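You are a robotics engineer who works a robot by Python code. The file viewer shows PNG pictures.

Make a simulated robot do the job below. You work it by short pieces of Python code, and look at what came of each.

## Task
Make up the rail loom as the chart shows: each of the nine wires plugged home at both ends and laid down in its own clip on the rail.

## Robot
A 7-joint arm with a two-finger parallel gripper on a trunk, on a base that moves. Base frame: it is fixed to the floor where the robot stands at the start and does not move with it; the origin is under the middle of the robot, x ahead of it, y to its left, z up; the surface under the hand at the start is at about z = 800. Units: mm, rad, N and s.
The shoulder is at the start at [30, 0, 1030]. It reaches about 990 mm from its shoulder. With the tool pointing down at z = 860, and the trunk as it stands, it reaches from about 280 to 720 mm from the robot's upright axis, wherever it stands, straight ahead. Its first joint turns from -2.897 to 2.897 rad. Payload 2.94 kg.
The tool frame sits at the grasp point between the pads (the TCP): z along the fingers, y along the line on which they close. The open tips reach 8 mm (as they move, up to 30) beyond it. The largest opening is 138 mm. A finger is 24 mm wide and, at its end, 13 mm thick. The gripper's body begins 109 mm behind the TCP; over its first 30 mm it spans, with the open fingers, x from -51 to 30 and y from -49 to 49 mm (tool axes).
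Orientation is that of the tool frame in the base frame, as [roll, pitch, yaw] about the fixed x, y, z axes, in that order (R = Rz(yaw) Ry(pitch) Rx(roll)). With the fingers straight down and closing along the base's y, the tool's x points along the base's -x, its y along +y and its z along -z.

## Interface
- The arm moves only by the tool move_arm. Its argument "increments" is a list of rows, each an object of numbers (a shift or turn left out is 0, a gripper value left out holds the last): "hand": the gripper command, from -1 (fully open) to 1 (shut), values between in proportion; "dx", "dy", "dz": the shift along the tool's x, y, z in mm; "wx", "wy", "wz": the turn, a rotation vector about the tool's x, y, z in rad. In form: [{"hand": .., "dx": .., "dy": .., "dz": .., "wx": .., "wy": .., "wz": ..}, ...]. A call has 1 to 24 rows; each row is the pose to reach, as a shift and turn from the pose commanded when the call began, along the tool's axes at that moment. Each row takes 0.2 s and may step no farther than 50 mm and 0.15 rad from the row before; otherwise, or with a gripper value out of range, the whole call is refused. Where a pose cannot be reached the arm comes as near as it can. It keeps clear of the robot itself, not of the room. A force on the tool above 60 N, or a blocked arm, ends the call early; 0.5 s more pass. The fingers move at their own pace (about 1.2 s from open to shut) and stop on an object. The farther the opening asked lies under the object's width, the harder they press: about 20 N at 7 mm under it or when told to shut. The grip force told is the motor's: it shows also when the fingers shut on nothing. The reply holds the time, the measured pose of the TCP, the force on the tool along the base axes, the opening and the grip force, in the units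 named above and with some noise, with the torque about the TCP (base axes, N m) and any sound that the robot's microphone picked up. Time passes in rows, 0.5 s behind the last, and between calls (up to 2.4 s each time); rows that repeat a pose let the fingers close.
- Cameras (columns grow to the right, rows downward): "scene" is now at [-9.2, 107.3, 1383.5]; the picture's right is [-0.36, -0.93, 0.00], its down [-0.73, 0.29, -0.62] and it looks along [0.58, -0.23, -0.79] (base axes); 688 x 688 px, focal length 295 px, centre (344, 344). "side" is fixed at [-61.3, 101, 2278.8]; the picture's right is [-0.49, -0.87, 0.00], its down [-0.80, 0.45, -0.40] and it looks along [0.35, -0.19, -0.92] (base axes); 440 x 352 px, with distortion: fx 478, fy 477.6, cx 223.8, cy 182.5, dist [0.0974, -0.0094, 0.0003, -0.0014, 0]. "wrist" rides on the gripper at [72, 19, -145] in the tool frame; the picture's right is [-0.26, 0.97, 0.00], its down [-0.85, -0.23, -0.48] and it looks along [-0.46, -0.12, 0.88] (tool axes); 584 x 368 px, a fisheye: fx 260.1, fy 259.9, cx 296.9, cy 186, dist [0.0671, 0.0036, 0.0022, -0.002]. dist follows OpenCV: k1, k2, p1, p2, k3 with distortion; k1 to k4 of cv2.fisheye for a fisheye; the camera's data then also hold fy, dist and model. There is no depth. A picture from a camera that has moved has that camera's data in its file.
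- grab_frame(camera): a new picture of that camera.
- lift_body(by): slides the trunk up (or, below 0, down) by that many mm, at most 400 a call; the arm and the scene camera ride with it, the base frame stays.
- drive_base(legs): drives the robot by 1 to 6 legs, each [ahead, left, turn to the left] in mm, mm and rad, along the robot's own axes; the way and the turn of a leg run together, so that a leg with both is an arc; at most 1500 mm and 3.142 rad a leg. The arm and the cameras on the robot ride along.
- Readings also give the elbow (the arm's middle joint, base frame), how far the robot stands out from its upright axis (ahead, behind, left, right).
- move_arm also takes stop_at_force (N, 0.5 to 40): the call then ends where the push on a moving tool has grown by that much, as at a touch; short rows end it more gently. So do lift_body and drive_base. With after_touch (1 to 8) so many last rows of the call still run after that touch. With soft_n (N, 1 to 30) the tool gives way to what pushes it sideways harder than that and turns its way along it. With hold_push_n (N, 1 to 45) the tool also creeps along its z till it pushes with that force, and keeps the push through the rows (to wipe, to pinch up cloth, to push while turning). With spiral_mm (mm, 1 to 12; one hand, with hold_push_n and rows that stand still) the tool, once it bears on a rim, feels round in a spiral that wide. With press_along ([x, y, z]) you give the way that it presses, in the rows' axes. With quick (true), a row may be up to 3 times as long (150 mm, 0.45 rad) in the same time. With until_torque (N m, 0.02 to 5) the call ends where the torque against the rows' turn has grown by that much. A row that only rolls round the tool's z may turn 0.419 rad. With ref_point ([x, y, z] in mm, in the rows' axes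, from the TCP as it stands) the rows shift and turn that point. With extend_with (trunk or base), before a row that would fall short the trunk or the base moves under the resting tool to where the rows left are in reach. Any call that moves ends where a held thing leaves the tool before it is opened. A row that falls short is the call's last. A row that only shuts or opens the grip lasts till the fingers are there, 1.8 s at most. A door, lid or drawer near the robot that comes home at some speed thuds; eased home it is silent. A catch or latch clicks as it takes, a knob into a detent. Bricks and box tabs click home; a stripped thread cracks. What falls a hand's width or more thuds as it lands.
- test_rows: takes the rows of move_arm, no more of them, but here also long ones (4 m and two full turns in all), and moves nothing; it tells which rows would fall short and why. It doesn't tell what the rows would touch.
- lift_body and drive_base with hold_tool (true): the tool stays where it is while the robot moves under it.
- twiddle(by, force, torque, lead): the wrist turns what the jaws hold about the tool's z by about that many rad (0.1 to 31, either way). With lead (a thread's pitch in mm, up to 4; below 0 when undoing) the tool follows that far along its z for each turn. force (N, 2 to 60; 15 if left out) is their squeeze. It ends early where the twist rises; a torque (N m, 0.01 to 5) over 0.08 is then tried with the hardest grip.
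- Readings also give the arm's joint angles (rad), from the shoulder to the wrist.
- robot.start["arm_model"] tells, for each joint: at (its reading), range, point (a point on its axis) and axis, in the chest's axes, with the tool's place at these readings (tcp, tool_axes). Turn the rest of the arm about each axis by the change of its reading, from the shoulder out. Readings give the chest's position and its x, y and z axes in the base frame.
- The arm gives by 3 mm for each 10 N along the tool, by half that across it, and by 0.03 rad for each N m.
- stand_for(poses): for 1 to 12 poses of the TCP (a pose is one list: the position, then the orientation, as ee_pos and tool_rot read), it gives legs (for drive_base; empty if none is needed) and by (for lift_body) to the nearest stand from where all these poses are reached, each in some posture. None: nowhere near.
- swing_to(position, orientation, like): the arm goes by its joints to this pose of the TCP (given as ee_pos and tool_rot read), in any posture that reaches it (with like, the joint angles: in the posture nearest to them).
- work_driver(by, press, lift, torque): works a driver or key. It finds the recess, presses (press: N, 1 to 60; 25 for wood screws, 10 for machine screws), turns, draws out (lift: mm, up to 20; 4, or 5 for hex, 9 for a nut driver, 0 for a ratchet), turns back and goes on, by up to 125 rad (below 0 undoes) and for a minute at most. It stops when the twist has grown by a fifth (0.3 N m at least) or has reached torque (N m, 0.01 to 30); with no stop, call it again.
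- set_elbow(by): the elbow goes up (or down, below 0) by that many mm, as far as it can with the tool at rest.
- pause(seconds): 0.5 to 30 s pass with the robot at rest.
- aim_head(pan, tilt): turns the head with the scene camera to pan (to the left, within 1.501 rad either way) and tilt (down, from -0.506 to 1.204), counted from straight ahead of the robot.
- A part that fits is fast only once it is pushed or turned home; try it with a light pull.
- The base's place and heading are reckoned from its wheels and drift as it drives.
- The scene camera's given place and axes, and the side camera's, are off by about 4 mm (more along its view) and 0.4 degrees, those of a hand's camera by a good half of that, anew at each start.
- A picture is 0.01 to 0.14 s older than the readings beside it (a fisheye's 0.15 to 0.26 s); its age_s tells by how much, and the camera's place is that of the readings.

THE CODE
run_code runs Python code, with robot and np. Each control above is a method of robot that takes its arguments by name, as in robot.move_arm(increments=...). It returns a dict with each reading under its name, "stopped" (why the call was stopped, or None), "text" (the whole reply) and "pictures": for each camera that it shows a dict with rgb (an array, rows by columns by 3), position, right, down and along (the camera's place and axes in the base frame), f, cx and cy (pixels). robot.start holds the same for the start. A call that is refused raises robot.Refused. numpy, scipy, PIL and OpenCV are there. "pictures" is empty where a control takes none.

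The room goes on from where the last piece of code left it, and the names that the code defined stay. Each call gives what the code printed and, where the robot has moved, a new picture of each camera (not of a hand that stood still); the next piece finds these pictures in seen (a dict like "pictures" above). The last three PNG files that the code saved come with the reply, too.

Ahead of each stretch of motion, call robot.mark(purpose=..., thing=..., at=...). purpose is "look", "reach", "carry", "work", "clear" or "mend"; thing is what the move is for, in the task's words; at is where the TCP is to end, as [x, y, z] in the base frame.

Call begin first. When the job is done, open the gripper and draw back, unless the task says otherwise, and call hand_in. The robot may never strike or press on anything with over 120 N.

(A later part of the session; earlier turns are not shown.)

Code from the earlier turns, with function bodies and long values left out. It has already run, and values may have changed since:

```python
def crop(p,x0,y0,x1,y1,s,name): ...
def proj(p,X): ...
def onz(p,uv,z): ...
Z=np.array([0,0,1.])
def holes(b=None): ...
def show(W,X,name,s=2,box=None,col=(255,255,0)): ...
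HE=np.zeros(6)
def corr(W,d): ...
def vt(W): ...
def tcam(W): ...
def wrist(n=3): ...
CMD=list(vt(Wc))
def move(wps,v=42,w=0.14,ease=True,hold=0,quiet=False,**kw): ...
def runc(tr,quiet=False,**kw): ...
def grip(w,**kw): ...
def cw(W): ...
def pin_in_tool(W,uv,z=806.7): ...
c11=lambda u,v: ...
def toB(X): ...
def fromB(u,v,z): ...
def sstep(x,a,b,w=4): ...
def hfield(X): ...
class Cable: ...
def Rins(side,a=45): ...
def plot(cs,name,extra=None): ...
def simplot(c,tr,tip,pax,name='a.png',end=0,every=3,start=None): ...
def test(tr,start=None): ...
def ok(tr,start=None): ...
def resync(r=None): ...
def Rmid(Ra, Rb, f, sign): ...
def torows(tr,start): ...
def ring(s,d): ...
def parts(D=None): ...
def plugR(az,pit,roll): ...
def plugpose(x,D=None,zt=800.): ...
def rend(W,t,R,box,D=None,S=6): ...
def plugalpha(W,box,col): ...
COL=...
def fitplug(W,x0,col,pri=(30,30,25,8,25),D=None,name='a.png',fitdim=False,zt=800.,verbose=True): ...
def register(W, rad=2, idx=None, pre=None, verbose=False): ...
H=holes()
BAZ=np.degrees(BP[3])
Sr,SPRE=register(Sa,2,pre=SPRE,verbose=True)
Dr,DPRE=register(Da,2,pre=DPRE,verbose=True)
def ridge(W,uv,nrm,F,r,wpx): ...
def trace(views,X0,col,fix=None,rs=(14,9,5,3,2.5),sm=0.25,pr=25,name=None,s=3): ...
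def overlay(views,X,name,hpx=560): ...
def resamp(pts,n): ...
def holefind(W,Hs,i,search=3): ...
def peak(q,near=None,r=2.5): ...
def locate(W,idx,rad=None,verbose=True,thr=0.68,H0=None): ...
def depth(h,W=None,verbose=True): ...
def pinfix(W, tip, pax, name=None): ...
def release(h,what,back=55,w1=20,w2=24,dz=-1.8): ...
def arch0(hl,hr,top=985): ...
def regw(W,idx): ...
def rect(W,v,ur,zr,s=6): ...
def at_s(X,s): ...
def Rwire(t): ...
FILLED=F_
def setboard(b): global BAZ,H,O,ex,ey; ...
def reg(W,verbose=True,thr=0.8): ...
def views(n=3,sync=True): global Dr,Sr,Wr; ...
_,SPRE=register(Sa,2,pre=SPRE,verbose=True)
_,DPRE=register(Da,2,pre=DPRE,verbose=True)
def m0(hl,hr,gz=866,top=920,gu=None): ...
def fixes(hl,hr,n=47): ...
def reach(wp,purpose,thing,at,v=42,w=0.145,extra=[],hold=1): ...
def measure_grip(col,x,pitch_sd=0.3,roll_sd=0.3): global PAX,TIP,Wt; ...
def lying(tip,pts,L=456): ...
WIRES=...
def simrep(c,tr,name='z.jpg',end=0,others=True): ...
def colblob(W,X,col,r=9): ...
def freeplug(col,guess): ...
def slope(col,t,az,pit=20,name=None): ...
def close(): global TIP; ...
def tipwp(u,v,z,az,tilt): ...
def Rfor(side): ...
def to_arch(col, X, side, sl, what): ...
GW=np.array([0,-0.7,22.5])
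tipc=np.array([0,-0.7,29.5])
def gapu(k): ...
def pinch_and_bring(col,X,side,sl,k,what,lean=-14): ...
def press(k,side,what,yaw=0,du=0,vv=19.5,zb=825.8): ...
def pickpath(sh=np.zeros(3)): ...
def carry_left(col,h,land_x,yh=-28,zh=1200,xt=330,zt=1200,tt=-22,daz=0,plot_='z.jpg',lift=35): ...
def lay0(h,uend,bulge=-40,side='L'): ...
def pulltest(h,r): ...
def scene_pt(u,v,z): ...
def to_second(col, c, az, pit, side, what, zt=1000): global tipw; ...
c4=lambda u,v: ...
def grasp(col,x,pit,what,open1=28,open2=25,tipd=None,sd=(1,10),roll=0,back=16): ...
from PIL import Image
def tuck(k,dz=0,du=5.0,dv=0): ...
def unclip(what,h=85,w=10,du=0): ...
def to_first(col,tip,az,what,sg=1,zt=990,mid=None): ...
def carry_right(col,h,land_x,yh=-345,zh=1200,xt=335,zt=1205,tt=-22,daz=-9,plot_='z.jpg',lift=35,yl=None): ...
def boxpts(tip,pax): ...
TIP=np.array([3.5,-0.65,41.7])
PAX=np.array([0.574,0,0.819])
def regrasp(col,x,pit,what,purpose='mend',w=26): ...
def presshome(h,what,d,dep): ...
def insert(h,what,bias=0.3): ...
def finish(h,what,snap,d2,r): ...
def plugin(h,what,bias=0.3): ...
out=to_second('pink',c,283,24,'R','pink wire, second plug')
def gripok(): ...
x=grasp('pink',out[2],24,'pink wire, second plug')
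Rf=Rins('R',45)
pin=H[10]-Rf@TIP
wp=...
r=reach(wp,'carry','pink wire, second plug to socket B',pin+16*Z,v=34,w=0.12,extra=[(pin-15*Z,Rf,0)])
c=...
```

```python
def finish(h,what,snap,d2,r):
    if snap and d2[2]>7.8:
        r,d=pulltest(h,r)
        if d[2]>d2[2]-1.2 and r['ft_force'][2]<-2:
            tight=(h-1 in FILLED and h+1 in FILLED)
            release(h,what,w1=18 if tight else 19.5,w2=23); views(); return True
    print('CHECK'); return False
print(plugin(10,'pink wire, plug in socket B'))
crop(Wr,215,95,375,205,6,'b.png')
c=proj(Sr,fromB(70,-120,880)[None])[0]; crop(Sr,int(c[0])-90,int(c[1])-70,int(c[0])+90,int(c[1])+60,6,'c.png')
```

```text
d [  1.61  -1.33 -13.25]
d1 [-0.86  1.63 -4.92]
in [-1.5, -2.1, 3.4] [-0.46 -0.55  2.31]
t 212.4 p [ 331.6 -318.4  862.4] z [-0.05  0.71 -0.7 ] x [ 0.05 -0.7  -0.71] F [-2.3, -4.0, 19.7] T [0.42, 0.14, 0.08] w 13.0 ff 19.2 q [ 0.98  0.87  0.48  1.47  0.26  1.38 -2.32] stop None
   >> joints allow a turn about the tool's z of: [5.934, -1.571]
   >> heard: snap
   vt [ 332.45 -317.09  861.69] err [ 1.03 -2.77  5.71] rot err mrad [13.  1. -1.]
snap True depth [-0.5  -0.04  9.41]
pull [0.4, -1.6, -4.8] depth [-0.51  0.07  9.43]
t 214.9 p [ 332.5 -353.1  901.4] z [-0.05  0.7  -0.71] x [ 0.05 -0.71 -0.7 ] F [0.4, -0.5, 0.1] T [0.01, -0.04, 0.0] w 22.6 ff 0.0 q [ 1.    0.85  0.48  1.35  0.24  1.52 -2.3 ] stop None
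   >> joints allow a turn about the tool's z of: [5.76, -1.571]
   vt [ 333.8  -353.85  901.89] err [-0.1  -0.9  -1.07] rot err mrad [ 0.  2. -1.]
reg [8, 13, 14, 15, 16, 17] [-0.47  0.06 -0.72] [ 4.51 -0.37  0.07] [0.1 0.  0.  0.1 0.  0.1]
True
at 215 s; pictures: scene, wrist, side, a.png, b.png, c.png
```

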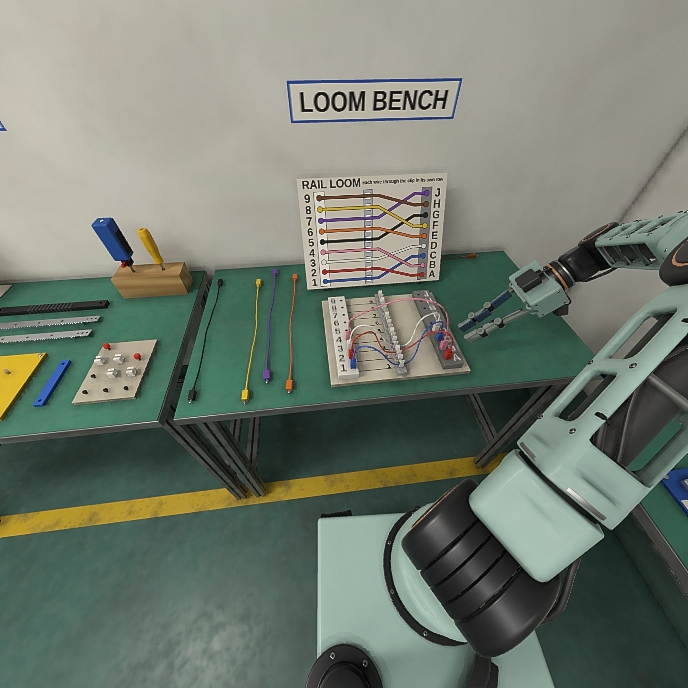

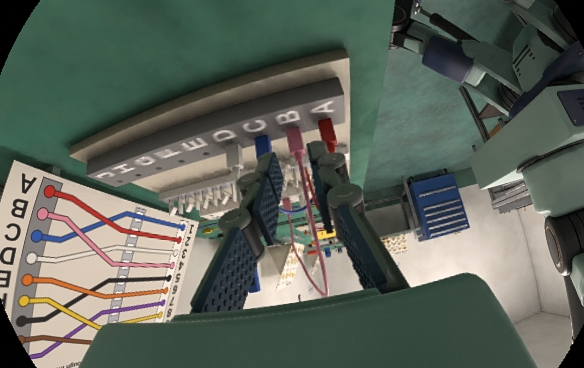

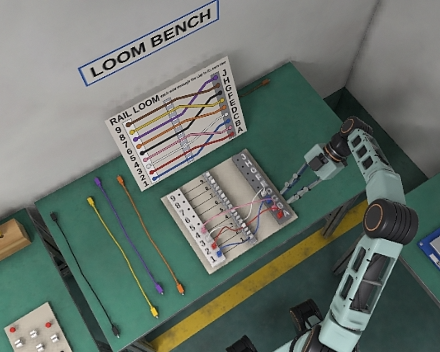

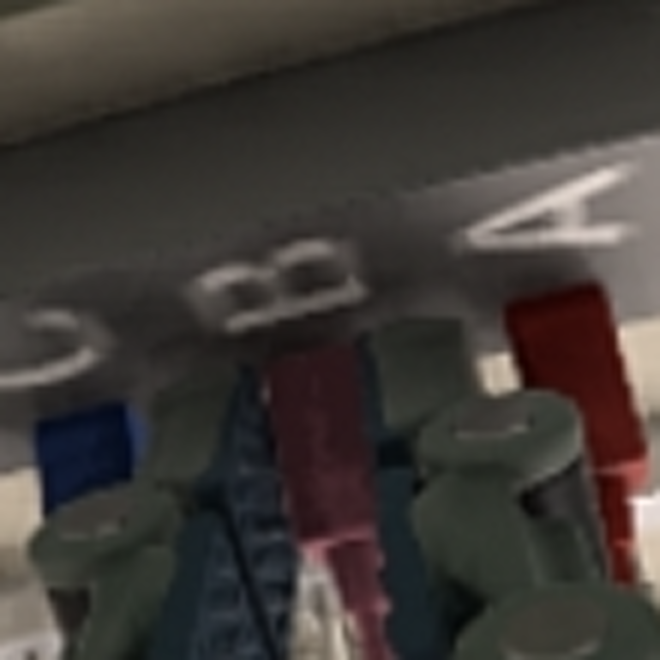

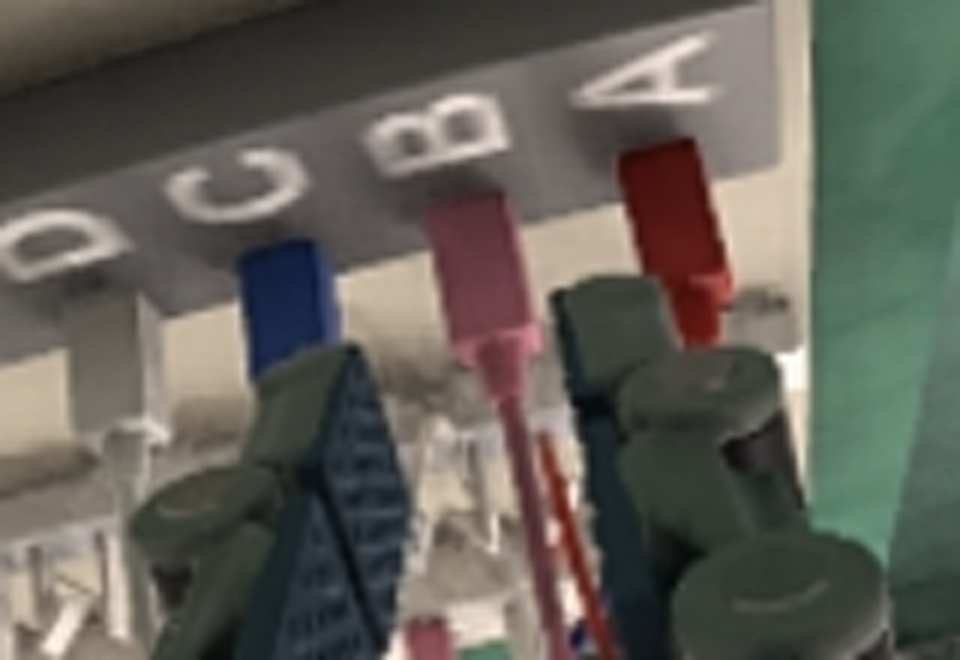

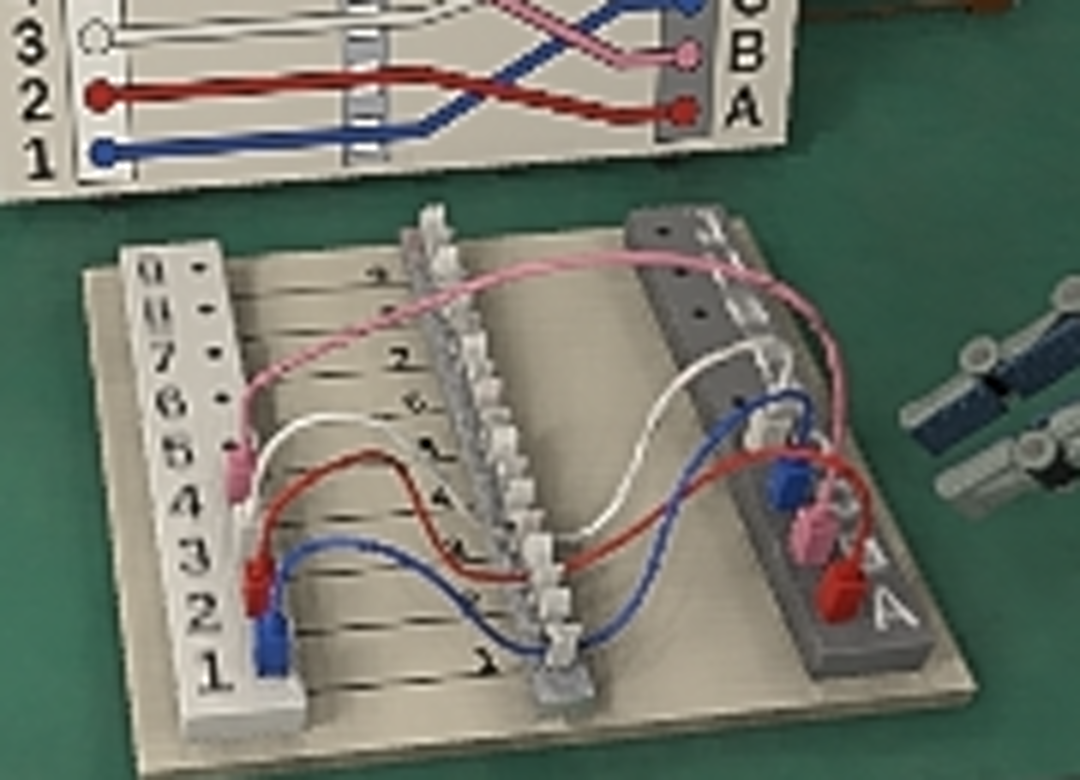

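```python
X0=resamp([H[3]-9*Z,H[3]+12*Z,H[3]+33*Z,fromB(88,-10,895),fromB(72,-60,935),fromB(52,-130,978),fromB(38,-190,965),fromB(30,-226,905),H[10]+33*Z,H[10]+12*Z,H[10]-9*Z],47)
X,cnt=trace([Sr,Dr,Wr],X0,'pink',fix=fixes(3,10),name='c.png'); print(cnt.sum(1)); print(toB(X)[::3].round().tolist()); print(at_s(X,208))
```

```text
[36 20 36]
[[90.0, 0.0, 822.0], [90.0, -0.0, 852.0], [90.0, -4.0, 881.0], [89.0, -17.0, 905.0], [84.0, -39.0, 923.0], [76.0, -60.0, 940.0], [66.0, -81.0, 961.0], [55.0, -105.0, 978.0], [44.0, -134.0, 987.0], [36.0, -165.0, 984.0], [32.0, -191.0, 970.0], [30.0, -208.0, 946.0], [30.0, -218.0, 918.0], [29.0, -224.0, 889.0], [29.0, -227.0, 861.0], [30.0, -230.0, 832.0]]
(array([ 345.8 , -169.8 ,  978.67]), array([-0.29, -0.86,  0.43]), np.float64(459.1421260894296))
at 215 s; pictures: c.png
```

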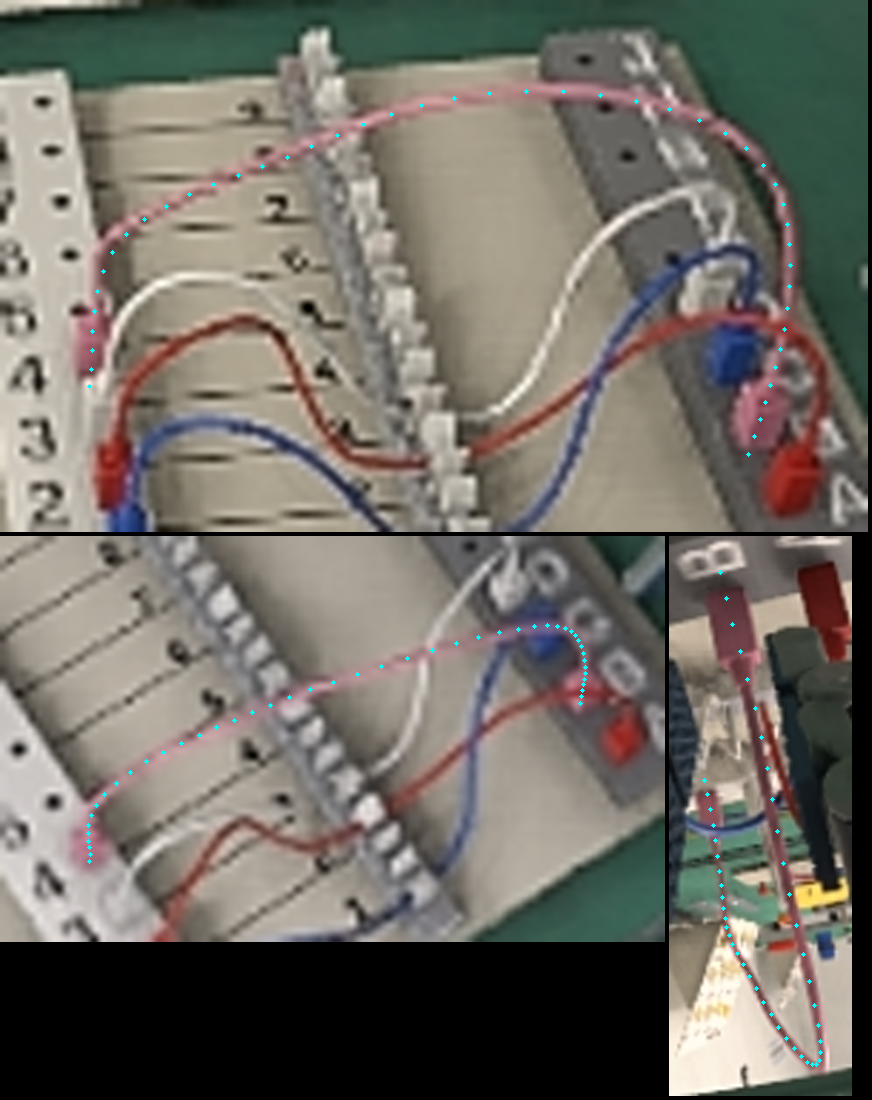

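```python
r=to_arch('pink',X,'R',209,'pink wire, its middle for clip 4')
views(); X,cnt=trace([Sr,Dr,Wr],X,'pink',fix=fixes(3,10),rs=(7,5,3,2.5),name='b.png'); print(cnt.sum(1)); print(toB(at_s(X,190)[0]),at_s(X,190))
```

```text
grip [[ 60.93 -91.01 969.5 ]] [-0.3  -0.77  0.57] L 459.1421260894296
t 217.9 p [ 362.9 -124.2 1016. ] z [-0.21 -0.53 -0.82] x [-0.3  -0.77  0.57] F [0.0, -1.1, 0.0] T [-0.05, 0.02, 0.0] w 29.6 ff 0.0 q [-0.09  0.55  0.34  1.38 -0.58  1.7  -0.71] stop None
   >> joints allow a turn about the tool's z of: [4.014, -2.443]
   vt [ 364.65 -124.16 1018.31] err [2.82 1.53 3.07] rot err mrad [-0.  3. -7.]
reg [4, 5, 6, 7, 8, 13, 14, 15, 16, 17] [ 0.24 -0.38  1.09] [ 1.03 -0.32 -4.02] [0.1 0.  0.1 0.1 0.1 0.  0.  0.1 0.  0.1]
[19 17 33]
[[ 61.15 -90.55 970.02]] (array([ 351.36, -154.83,  970.02]), array([-0.27, -0.77,  0.57]), np.float64(461.0032899372799))
at 218 s; pictures: scene, wrist, side, b.png
```

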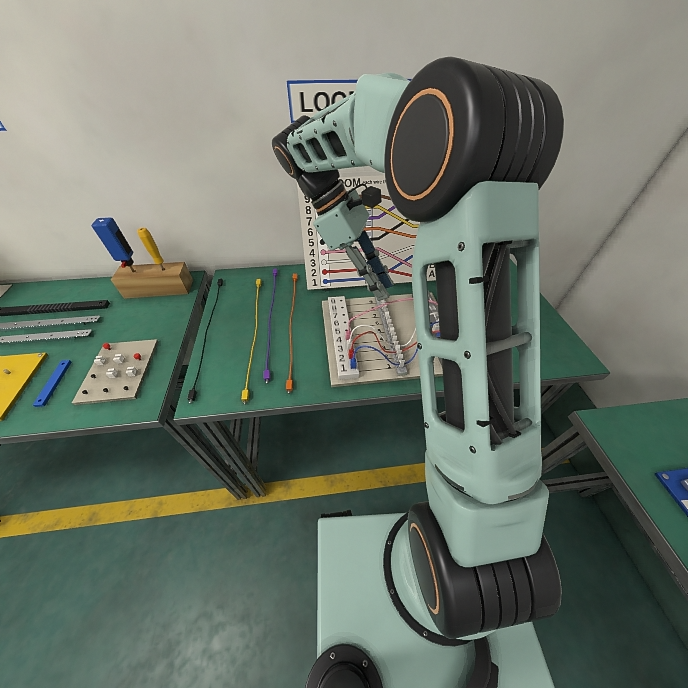

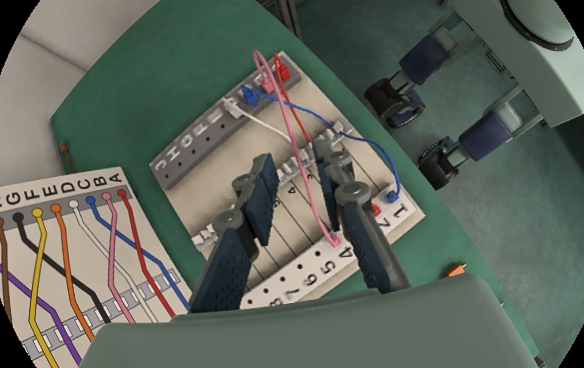

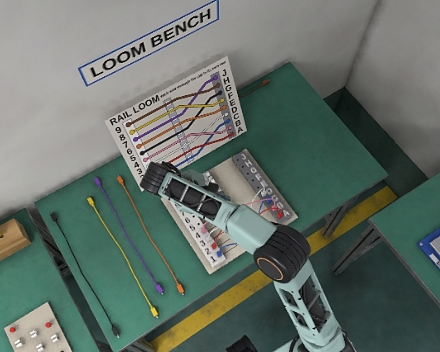

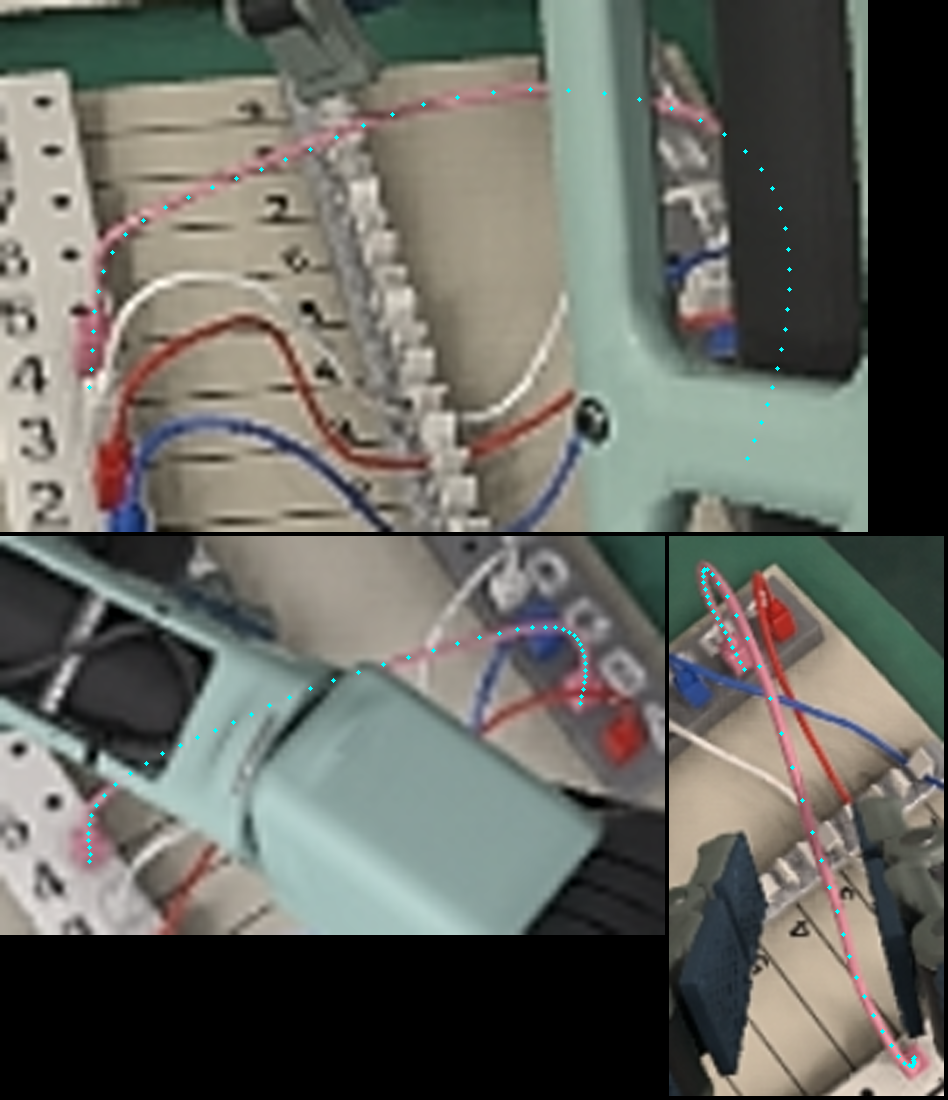

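```python
r=pinch_and_bring('pink',X,'R',209,3,'pink wire into clip 4',lean=-8)
views(); p,R=vt(Wr); print('tips',toB(p+R@tipc)); crop(Wr,200,60,400,230,5,'a.png')
c=proj(Sr,fromB(70,-100,860)[None])[0]; crop(Sr,int(c[0])-80,int(c[1])-60,int(c[0])+80,int(c[1])+50,7,'b.png')
def wireline(col,z=868):
    # where the pinched wire runs ahead of the fingers, in board axes
    W=Wr; W['f32']=[W['rgb'][...,k].astype(np.float32) for k in range(3)]; uv=np.array([290.,153]); d=np.array([-0.25,-0.97]); out=[]
    for i in range(9):
        q=ridge(W,uv,np.array([-d[1],d[0]]),np.array(COL[col],float),4,4.5)
        if q is not None: uv=uv+q[0]*np.array([-d[1],d[0]]); out.append(uv.copy())
        if len(out)>=2: e=out[-1]-out[-2]; d=0.5*d+0.5*e/np.linalg.norm(e); d/=np.linalg.norm(d)
        uv=uv+5*d
    print([(tuple(o.round().astype(int).tolist()),toB(onz(W,o,z))[0][:2].round(1).tolist()) for o in out])
wireline('pink',toB(p+R@GW)[0][2]+1)
```

```text
t 219.5 p [ 357.8 -145.6  985.3] z [-0.2  -0.54 -0.82] x [-0.28 -0.77  0.57] F [0.1, -0.4, -0.1] T [0.0, 0.04, 0.01] w 2.6 ff 20.1 q [-0.07  0.53  0.33  1.5  -0.6   1.6  -0.7 ] stop None
   >> mean force: [-0.12, 0.07, -0.18]
   >> joints allow a turn about the tool's z of: [5.061, -2.443]
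   vt [ 358.03 -145.17  986.74] err [ 3.   -2.75 -1.69] rot err mrad [ -4.   2. -11.]
t 221.9 p [ 381.3 -161.1  888.5] z [-0.01  0.08 -1.  ] x [ 0.06 -1.   -0.08] F [0.0, -0.1, 0.2] T [0.01, -0.01, -0.03] w 2.6 ff 19.8 q [ 0.46  0.49  0.52  1.77 -0.2   0.96 -1.5 ] stop None
   >> joints allow a turn about the tool's z of: [5.411, -2.094]
   vt [ 382.05 -159.77  889.23] err [ 4.07  0.71 -2.2 ] rot err mrad [ 4.  2. -9.]
reg [7, 8, 15, 16, 17] [ 1.28  1.16 -4.  ] [ 2.1   0.26 -5.27] [0.1 0.1 0.2 0.  0.2]
tips [[ 88.94 -96.89 863.54]]
[((292, 153), [88.0, -108.5]), ((291, 148), [87.3, -112.2]), ((293, 142), [85.1, -115.7]), ((294, 137), [83.7, -118.9])]
at 222 s; pictures: scene, wrist, side, a.png, b.png
```

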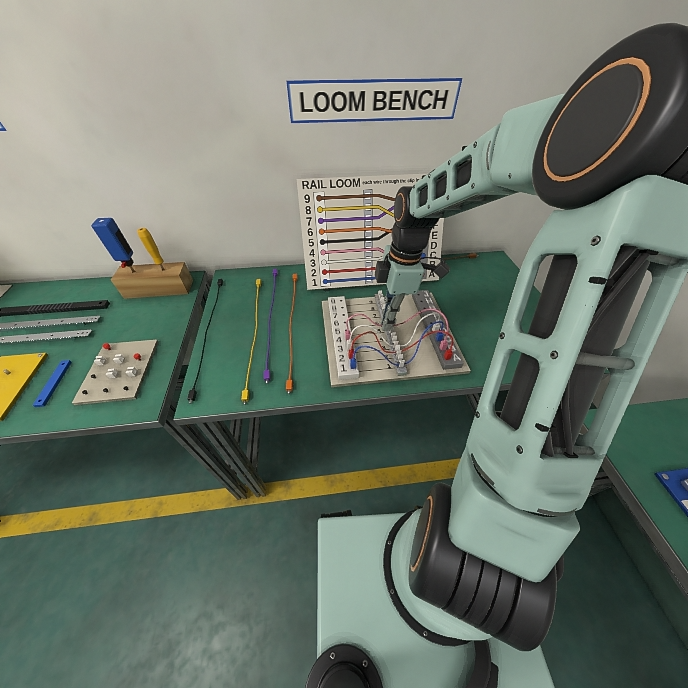

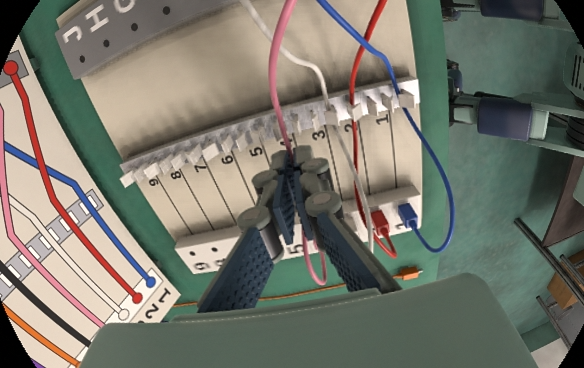

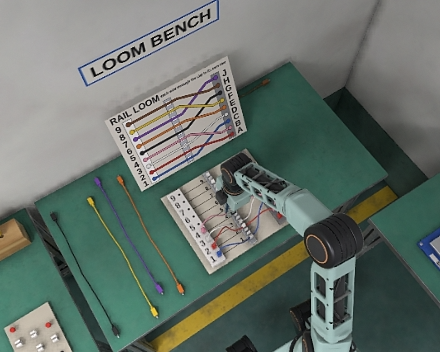

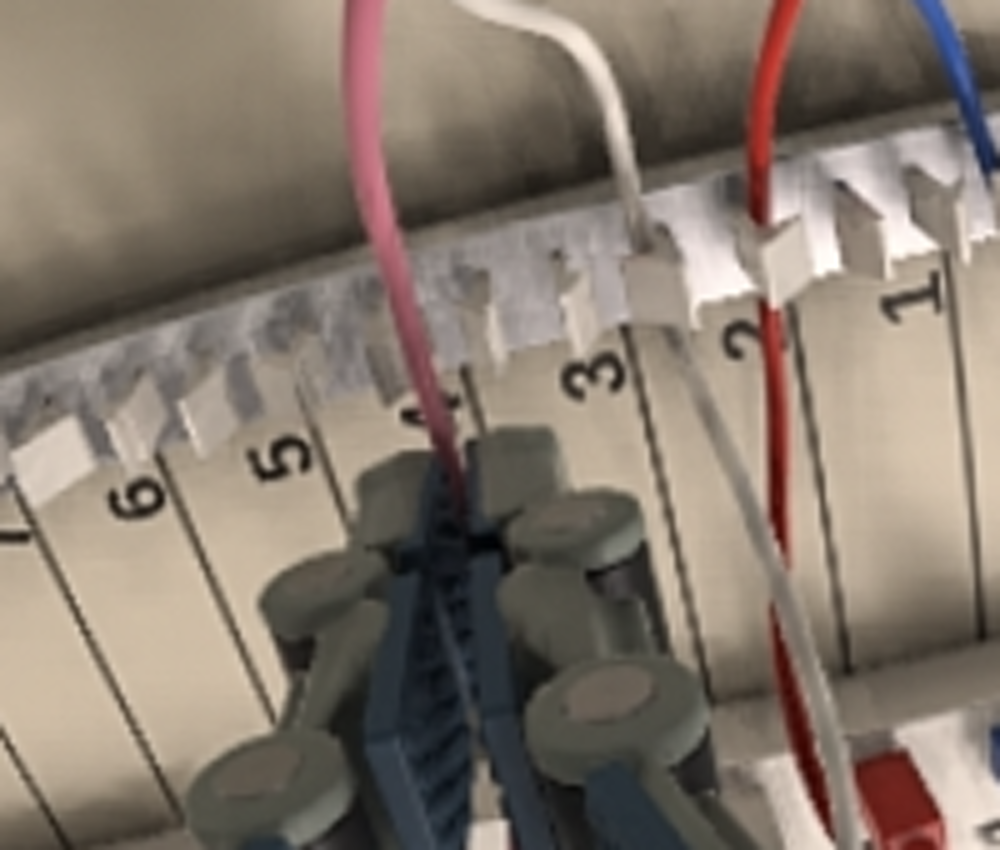

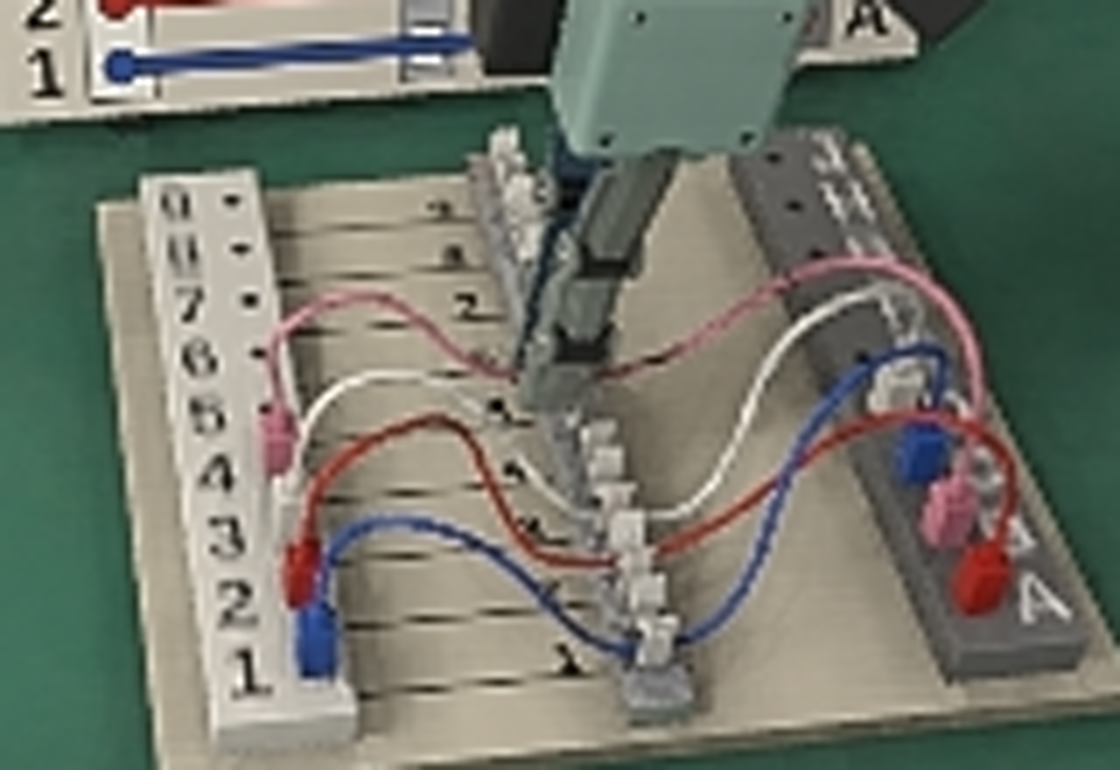

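```python
W0=corr(wrist(6),HE)
def clippts(ks):
    P=[]
    for k in ks:
        for v in (-110,-120): P+=[fromB(30*k-9,v,851),fromB(30*k+9,v,851),fromB(gapu(k),v,840)]
    return np.array(P)
P=np.r_[clippts([1,2,3,4,5]),[fromB(u,-125,824) for u in range(20,160,10)]]
Image.fromarray(np.vstack([show(W,P,None,8,(215,85,385,155)) for W in (W0,Wr)])).save('a.png')
show(Wr,H,'b.png',2.5)
for W in (W0,Wr):
    p,R=vt(W); print(toB(p+R@tipc),[toB(onz(W,np.array(uv,float),toB(p+R@GW)[0][2]+dz))[0].round(1).tolist() for uv,dz in [((290,153),0),((285,138),1),((280,122),3)]])
```

```text
[[ 90.45 -95.73 859.69]] [[90.8, -106.9, 866.7], [90.8, -118.8, 867.7], [90.5, -131.0, 869.7]]
[[ 88.94 -96.89 863.54]] [[89.4, -108.0, 870.5], [89.4, -119.9, 871.5], [89.1, -132.1, 873.5]]
at 222 s; pictures: a.png, b.png
```

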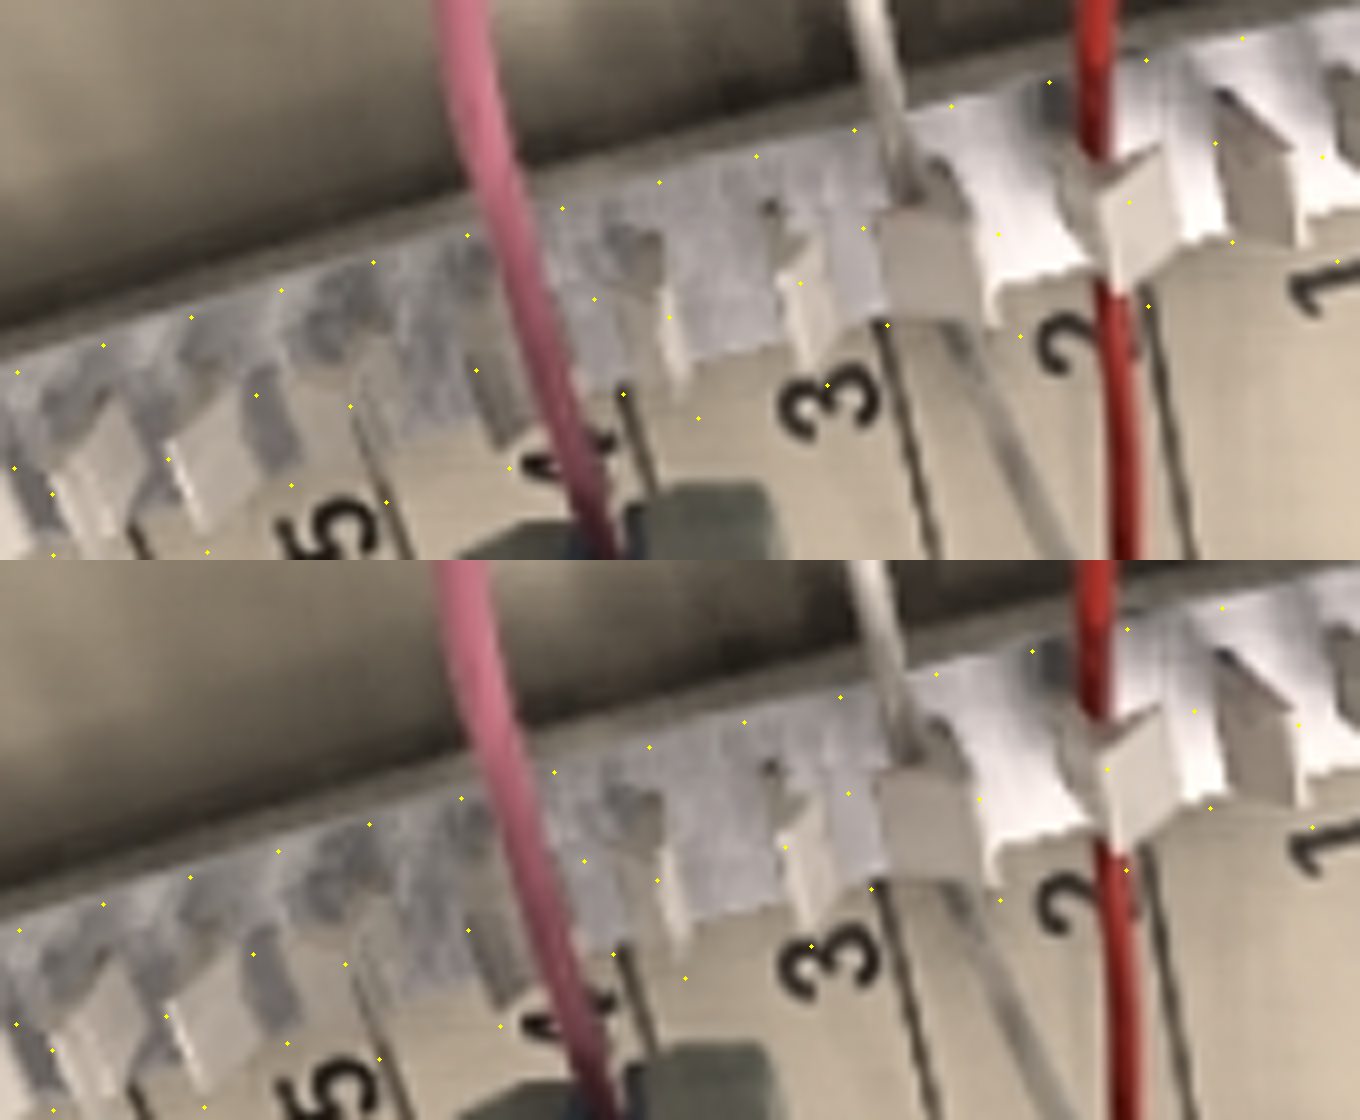

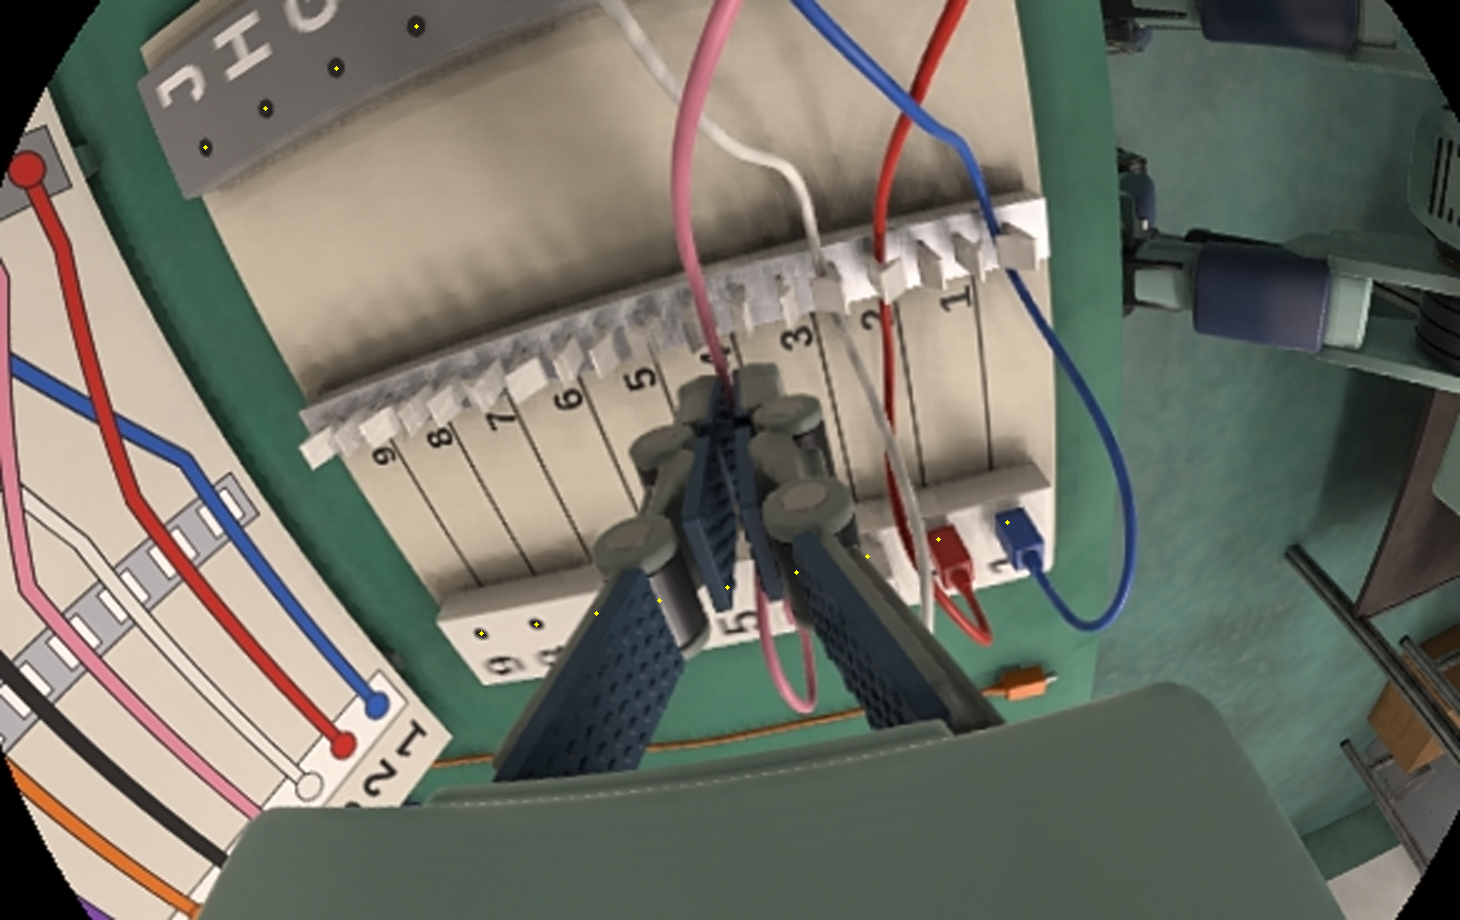

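```python
CMD[0]=(vt(W0)[0]+vt(Wr)[0])/2
r=press(3,'R','pink wire into clip 4',yaw=0,du=-0.3,vv=19.8)
```

```text
t 224.3 p [ 378.2 -161.1  854. ] z [-0.01  0.07 -1.  ] x [ 0.06 -1.   -0.07] F [0.9, -0.3, 0.1] T [0.02, -0.04, 0.03] w 2.6 ff 19.4 q [ 0.44  0.54  0.5   1.81 -0.23  0.87 -1.48] stop None
   >> joints allow a turn about the tool's z of: [5.411, -2.094]
   vt [ 379.68 -159.36  855.83] err [2.06 0.34 0.6 ] rot err mrad [ 2.  0. -9.]
reg [4, 7, 8, 15, 16, 17] [ 0.38 -0.67 -1.33] [ 1.49  0.15 -0.95] [0.  0.1 0.1 0.  0.1 0.1]
tips [[ 87.39 -96.58 826.93]]
at 224 s; pictures: scene, wrist, side, b.png
```

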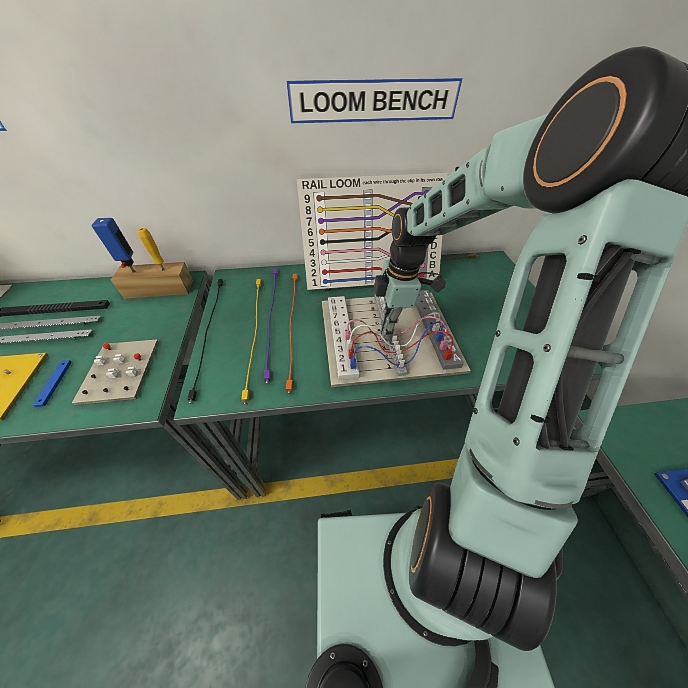

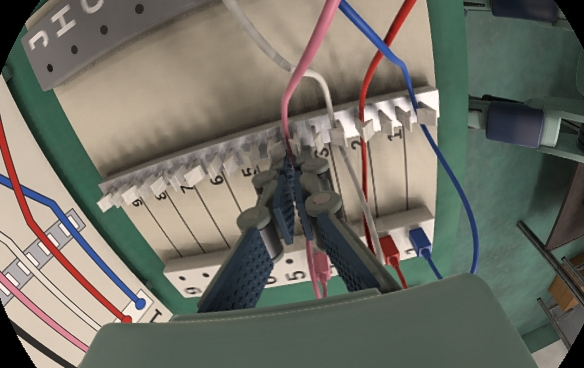

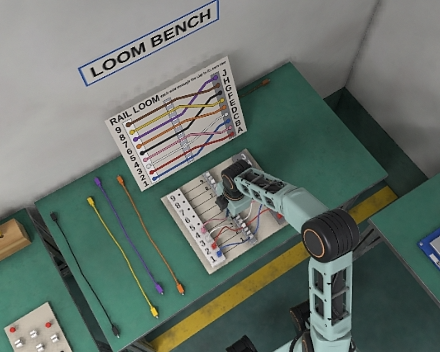

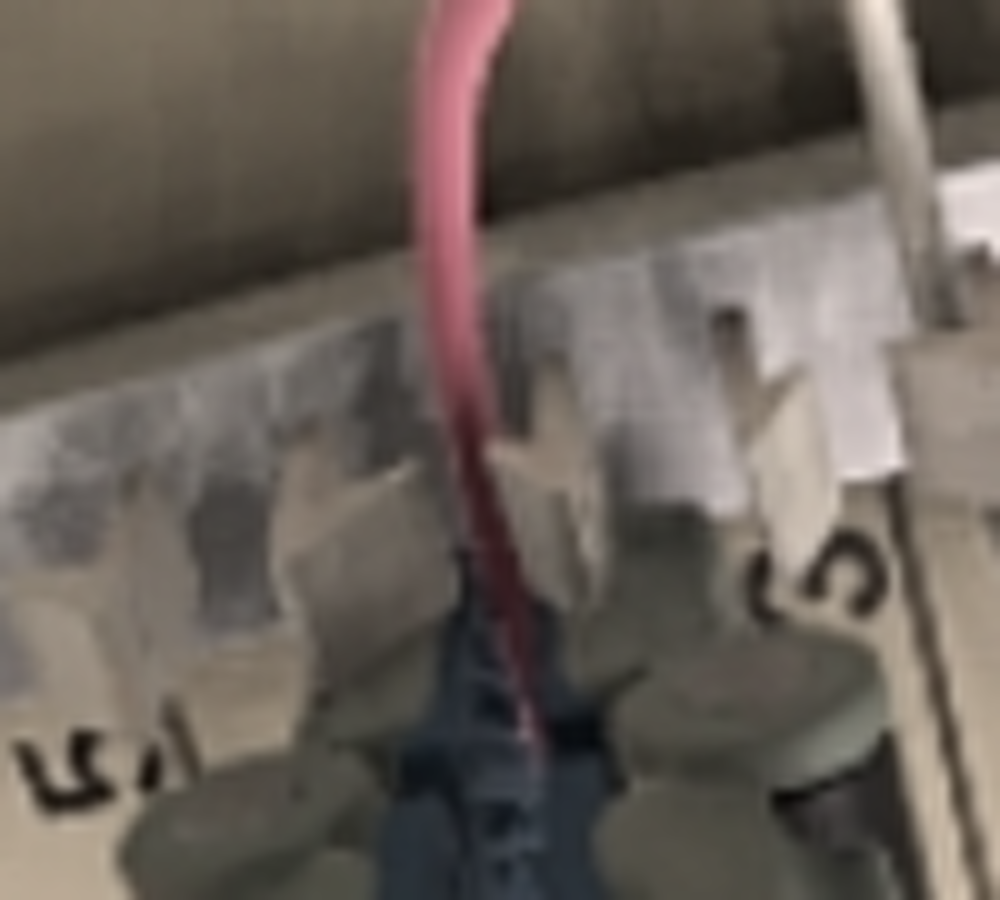

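```python
r=tuck(3,dz=-2.0,du=7.0,dv=0.7)
```

```text
reg [4, 8, 15, 16, 17] [0.85 0.22 0.03] [1.64 6.27 0.37] [0.1 0.1 0.1 0.  0.1]
F [-1.0, -0.8, 1.5] tips [[ 93.64 -96.24 824.78]]
at 225 s; pictures: scene, wrist, side, b.png
```

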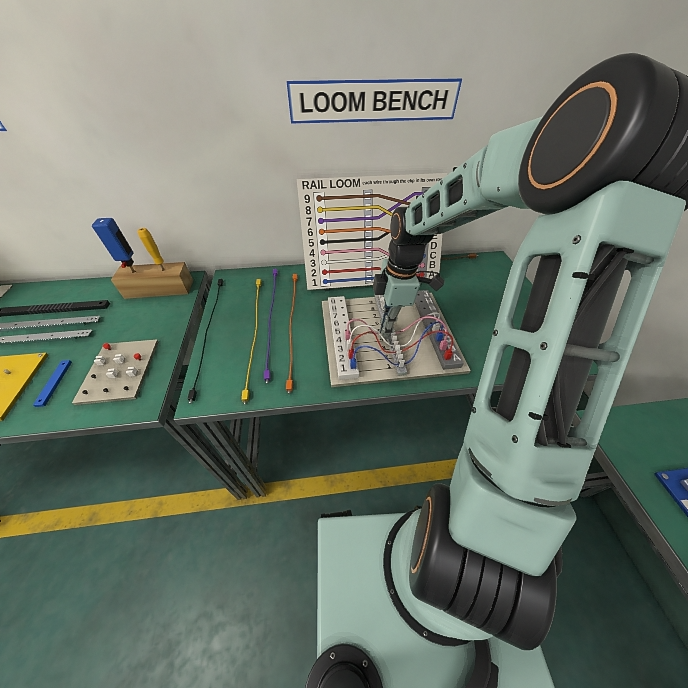

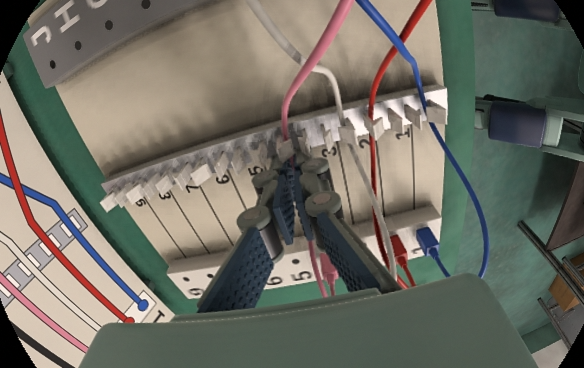

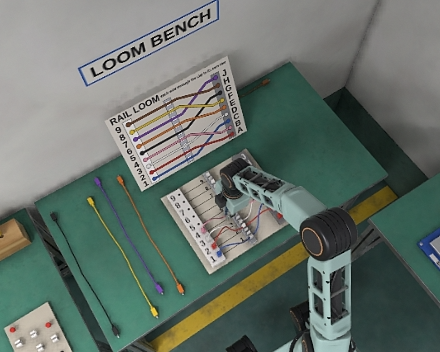

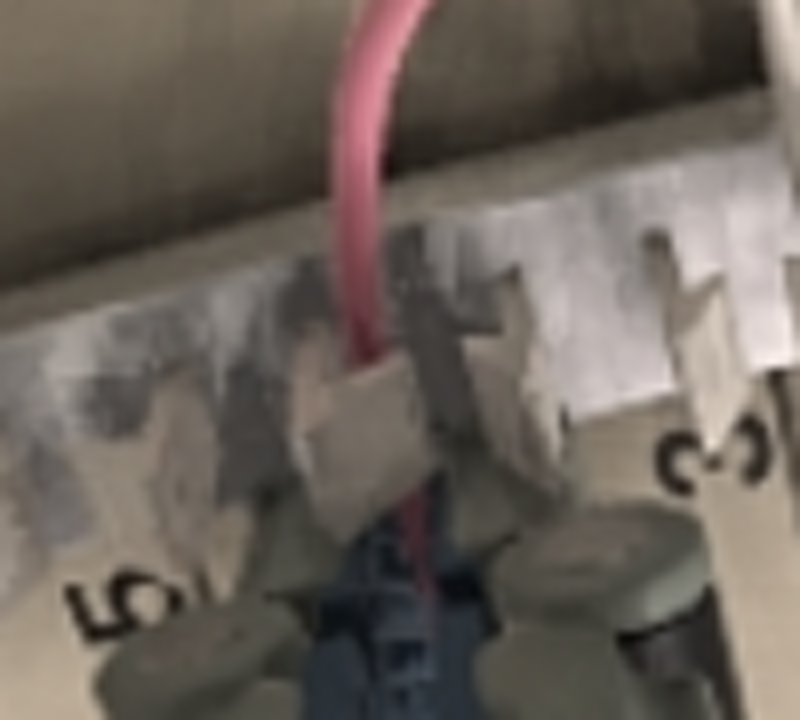

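```python
r=unclip('pink wire in clip 4',h=100,w=11)
crop(Wr,190,30,420,260,4,'a.png')
c=proj(Sr,fromB(70,-100,860)[None])[0]; crop(Sr,int(c[0])-80,int(c[1])-60,int(c[0])+80,int(c[1])+50,7,'b.png')
WIRES.pop('pink',None); print(WIRES); print(SPRE,DPRE,HE)
```

```text
t 227.4 p [ 386.6 -157.8  951.8] z [ 0.    0.07 -1.  ] x [ 0.06 -1.   -0.07] F [0.6, -0.2, -0.5] T [0.02, 0.02, 0.04] w 14.1 ff 0.1 q [ 0.46  0.42  0.54  1.68 -0.16  1.1  -1.52] stop None
   >> joints allow a turn about the tool's z of: [4.887, -2.094]
   vt [ 387.71 -156.3   953.8 ] err [3.16 2.22 0.58] rot err mrad [-1. -7. -9.]
reg [4, 8, 15, 16, 17] [ 1.04 -0.95 -0.5 ] [ 1.67  1.52 -0.81] [0.  0.1 0.  0.  0. ]
{'orange': [(236, 82), (275, 82), (360, 85), (450, 93), (560, 90), (670, 93), (705, 95)], 'purple': [(268, 135), (305, 139), (400, 143), (480, 152), (600, 153), (700, 160), (740, 163)], 'yellow': [(213, 180), (250, 181), (350, 184), (460, 186), (560, 200), (640, 207), (690, 212)], 'black': [(220, 301), (255, 302), (350, 308), (440, 320), (560, 320), (650, 328), (690, 333)]}
[-1.18 -1.86  1.89 -0.    0.01 -0.  ] [ 0.47 -0.51  1.58  0.   -0.    0.  ] [ 0.85 -0.91 -0.27 -0.    0.   -0.  ]
at 227 s; pictures: scene, wrist, side, a.png, b.png
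```

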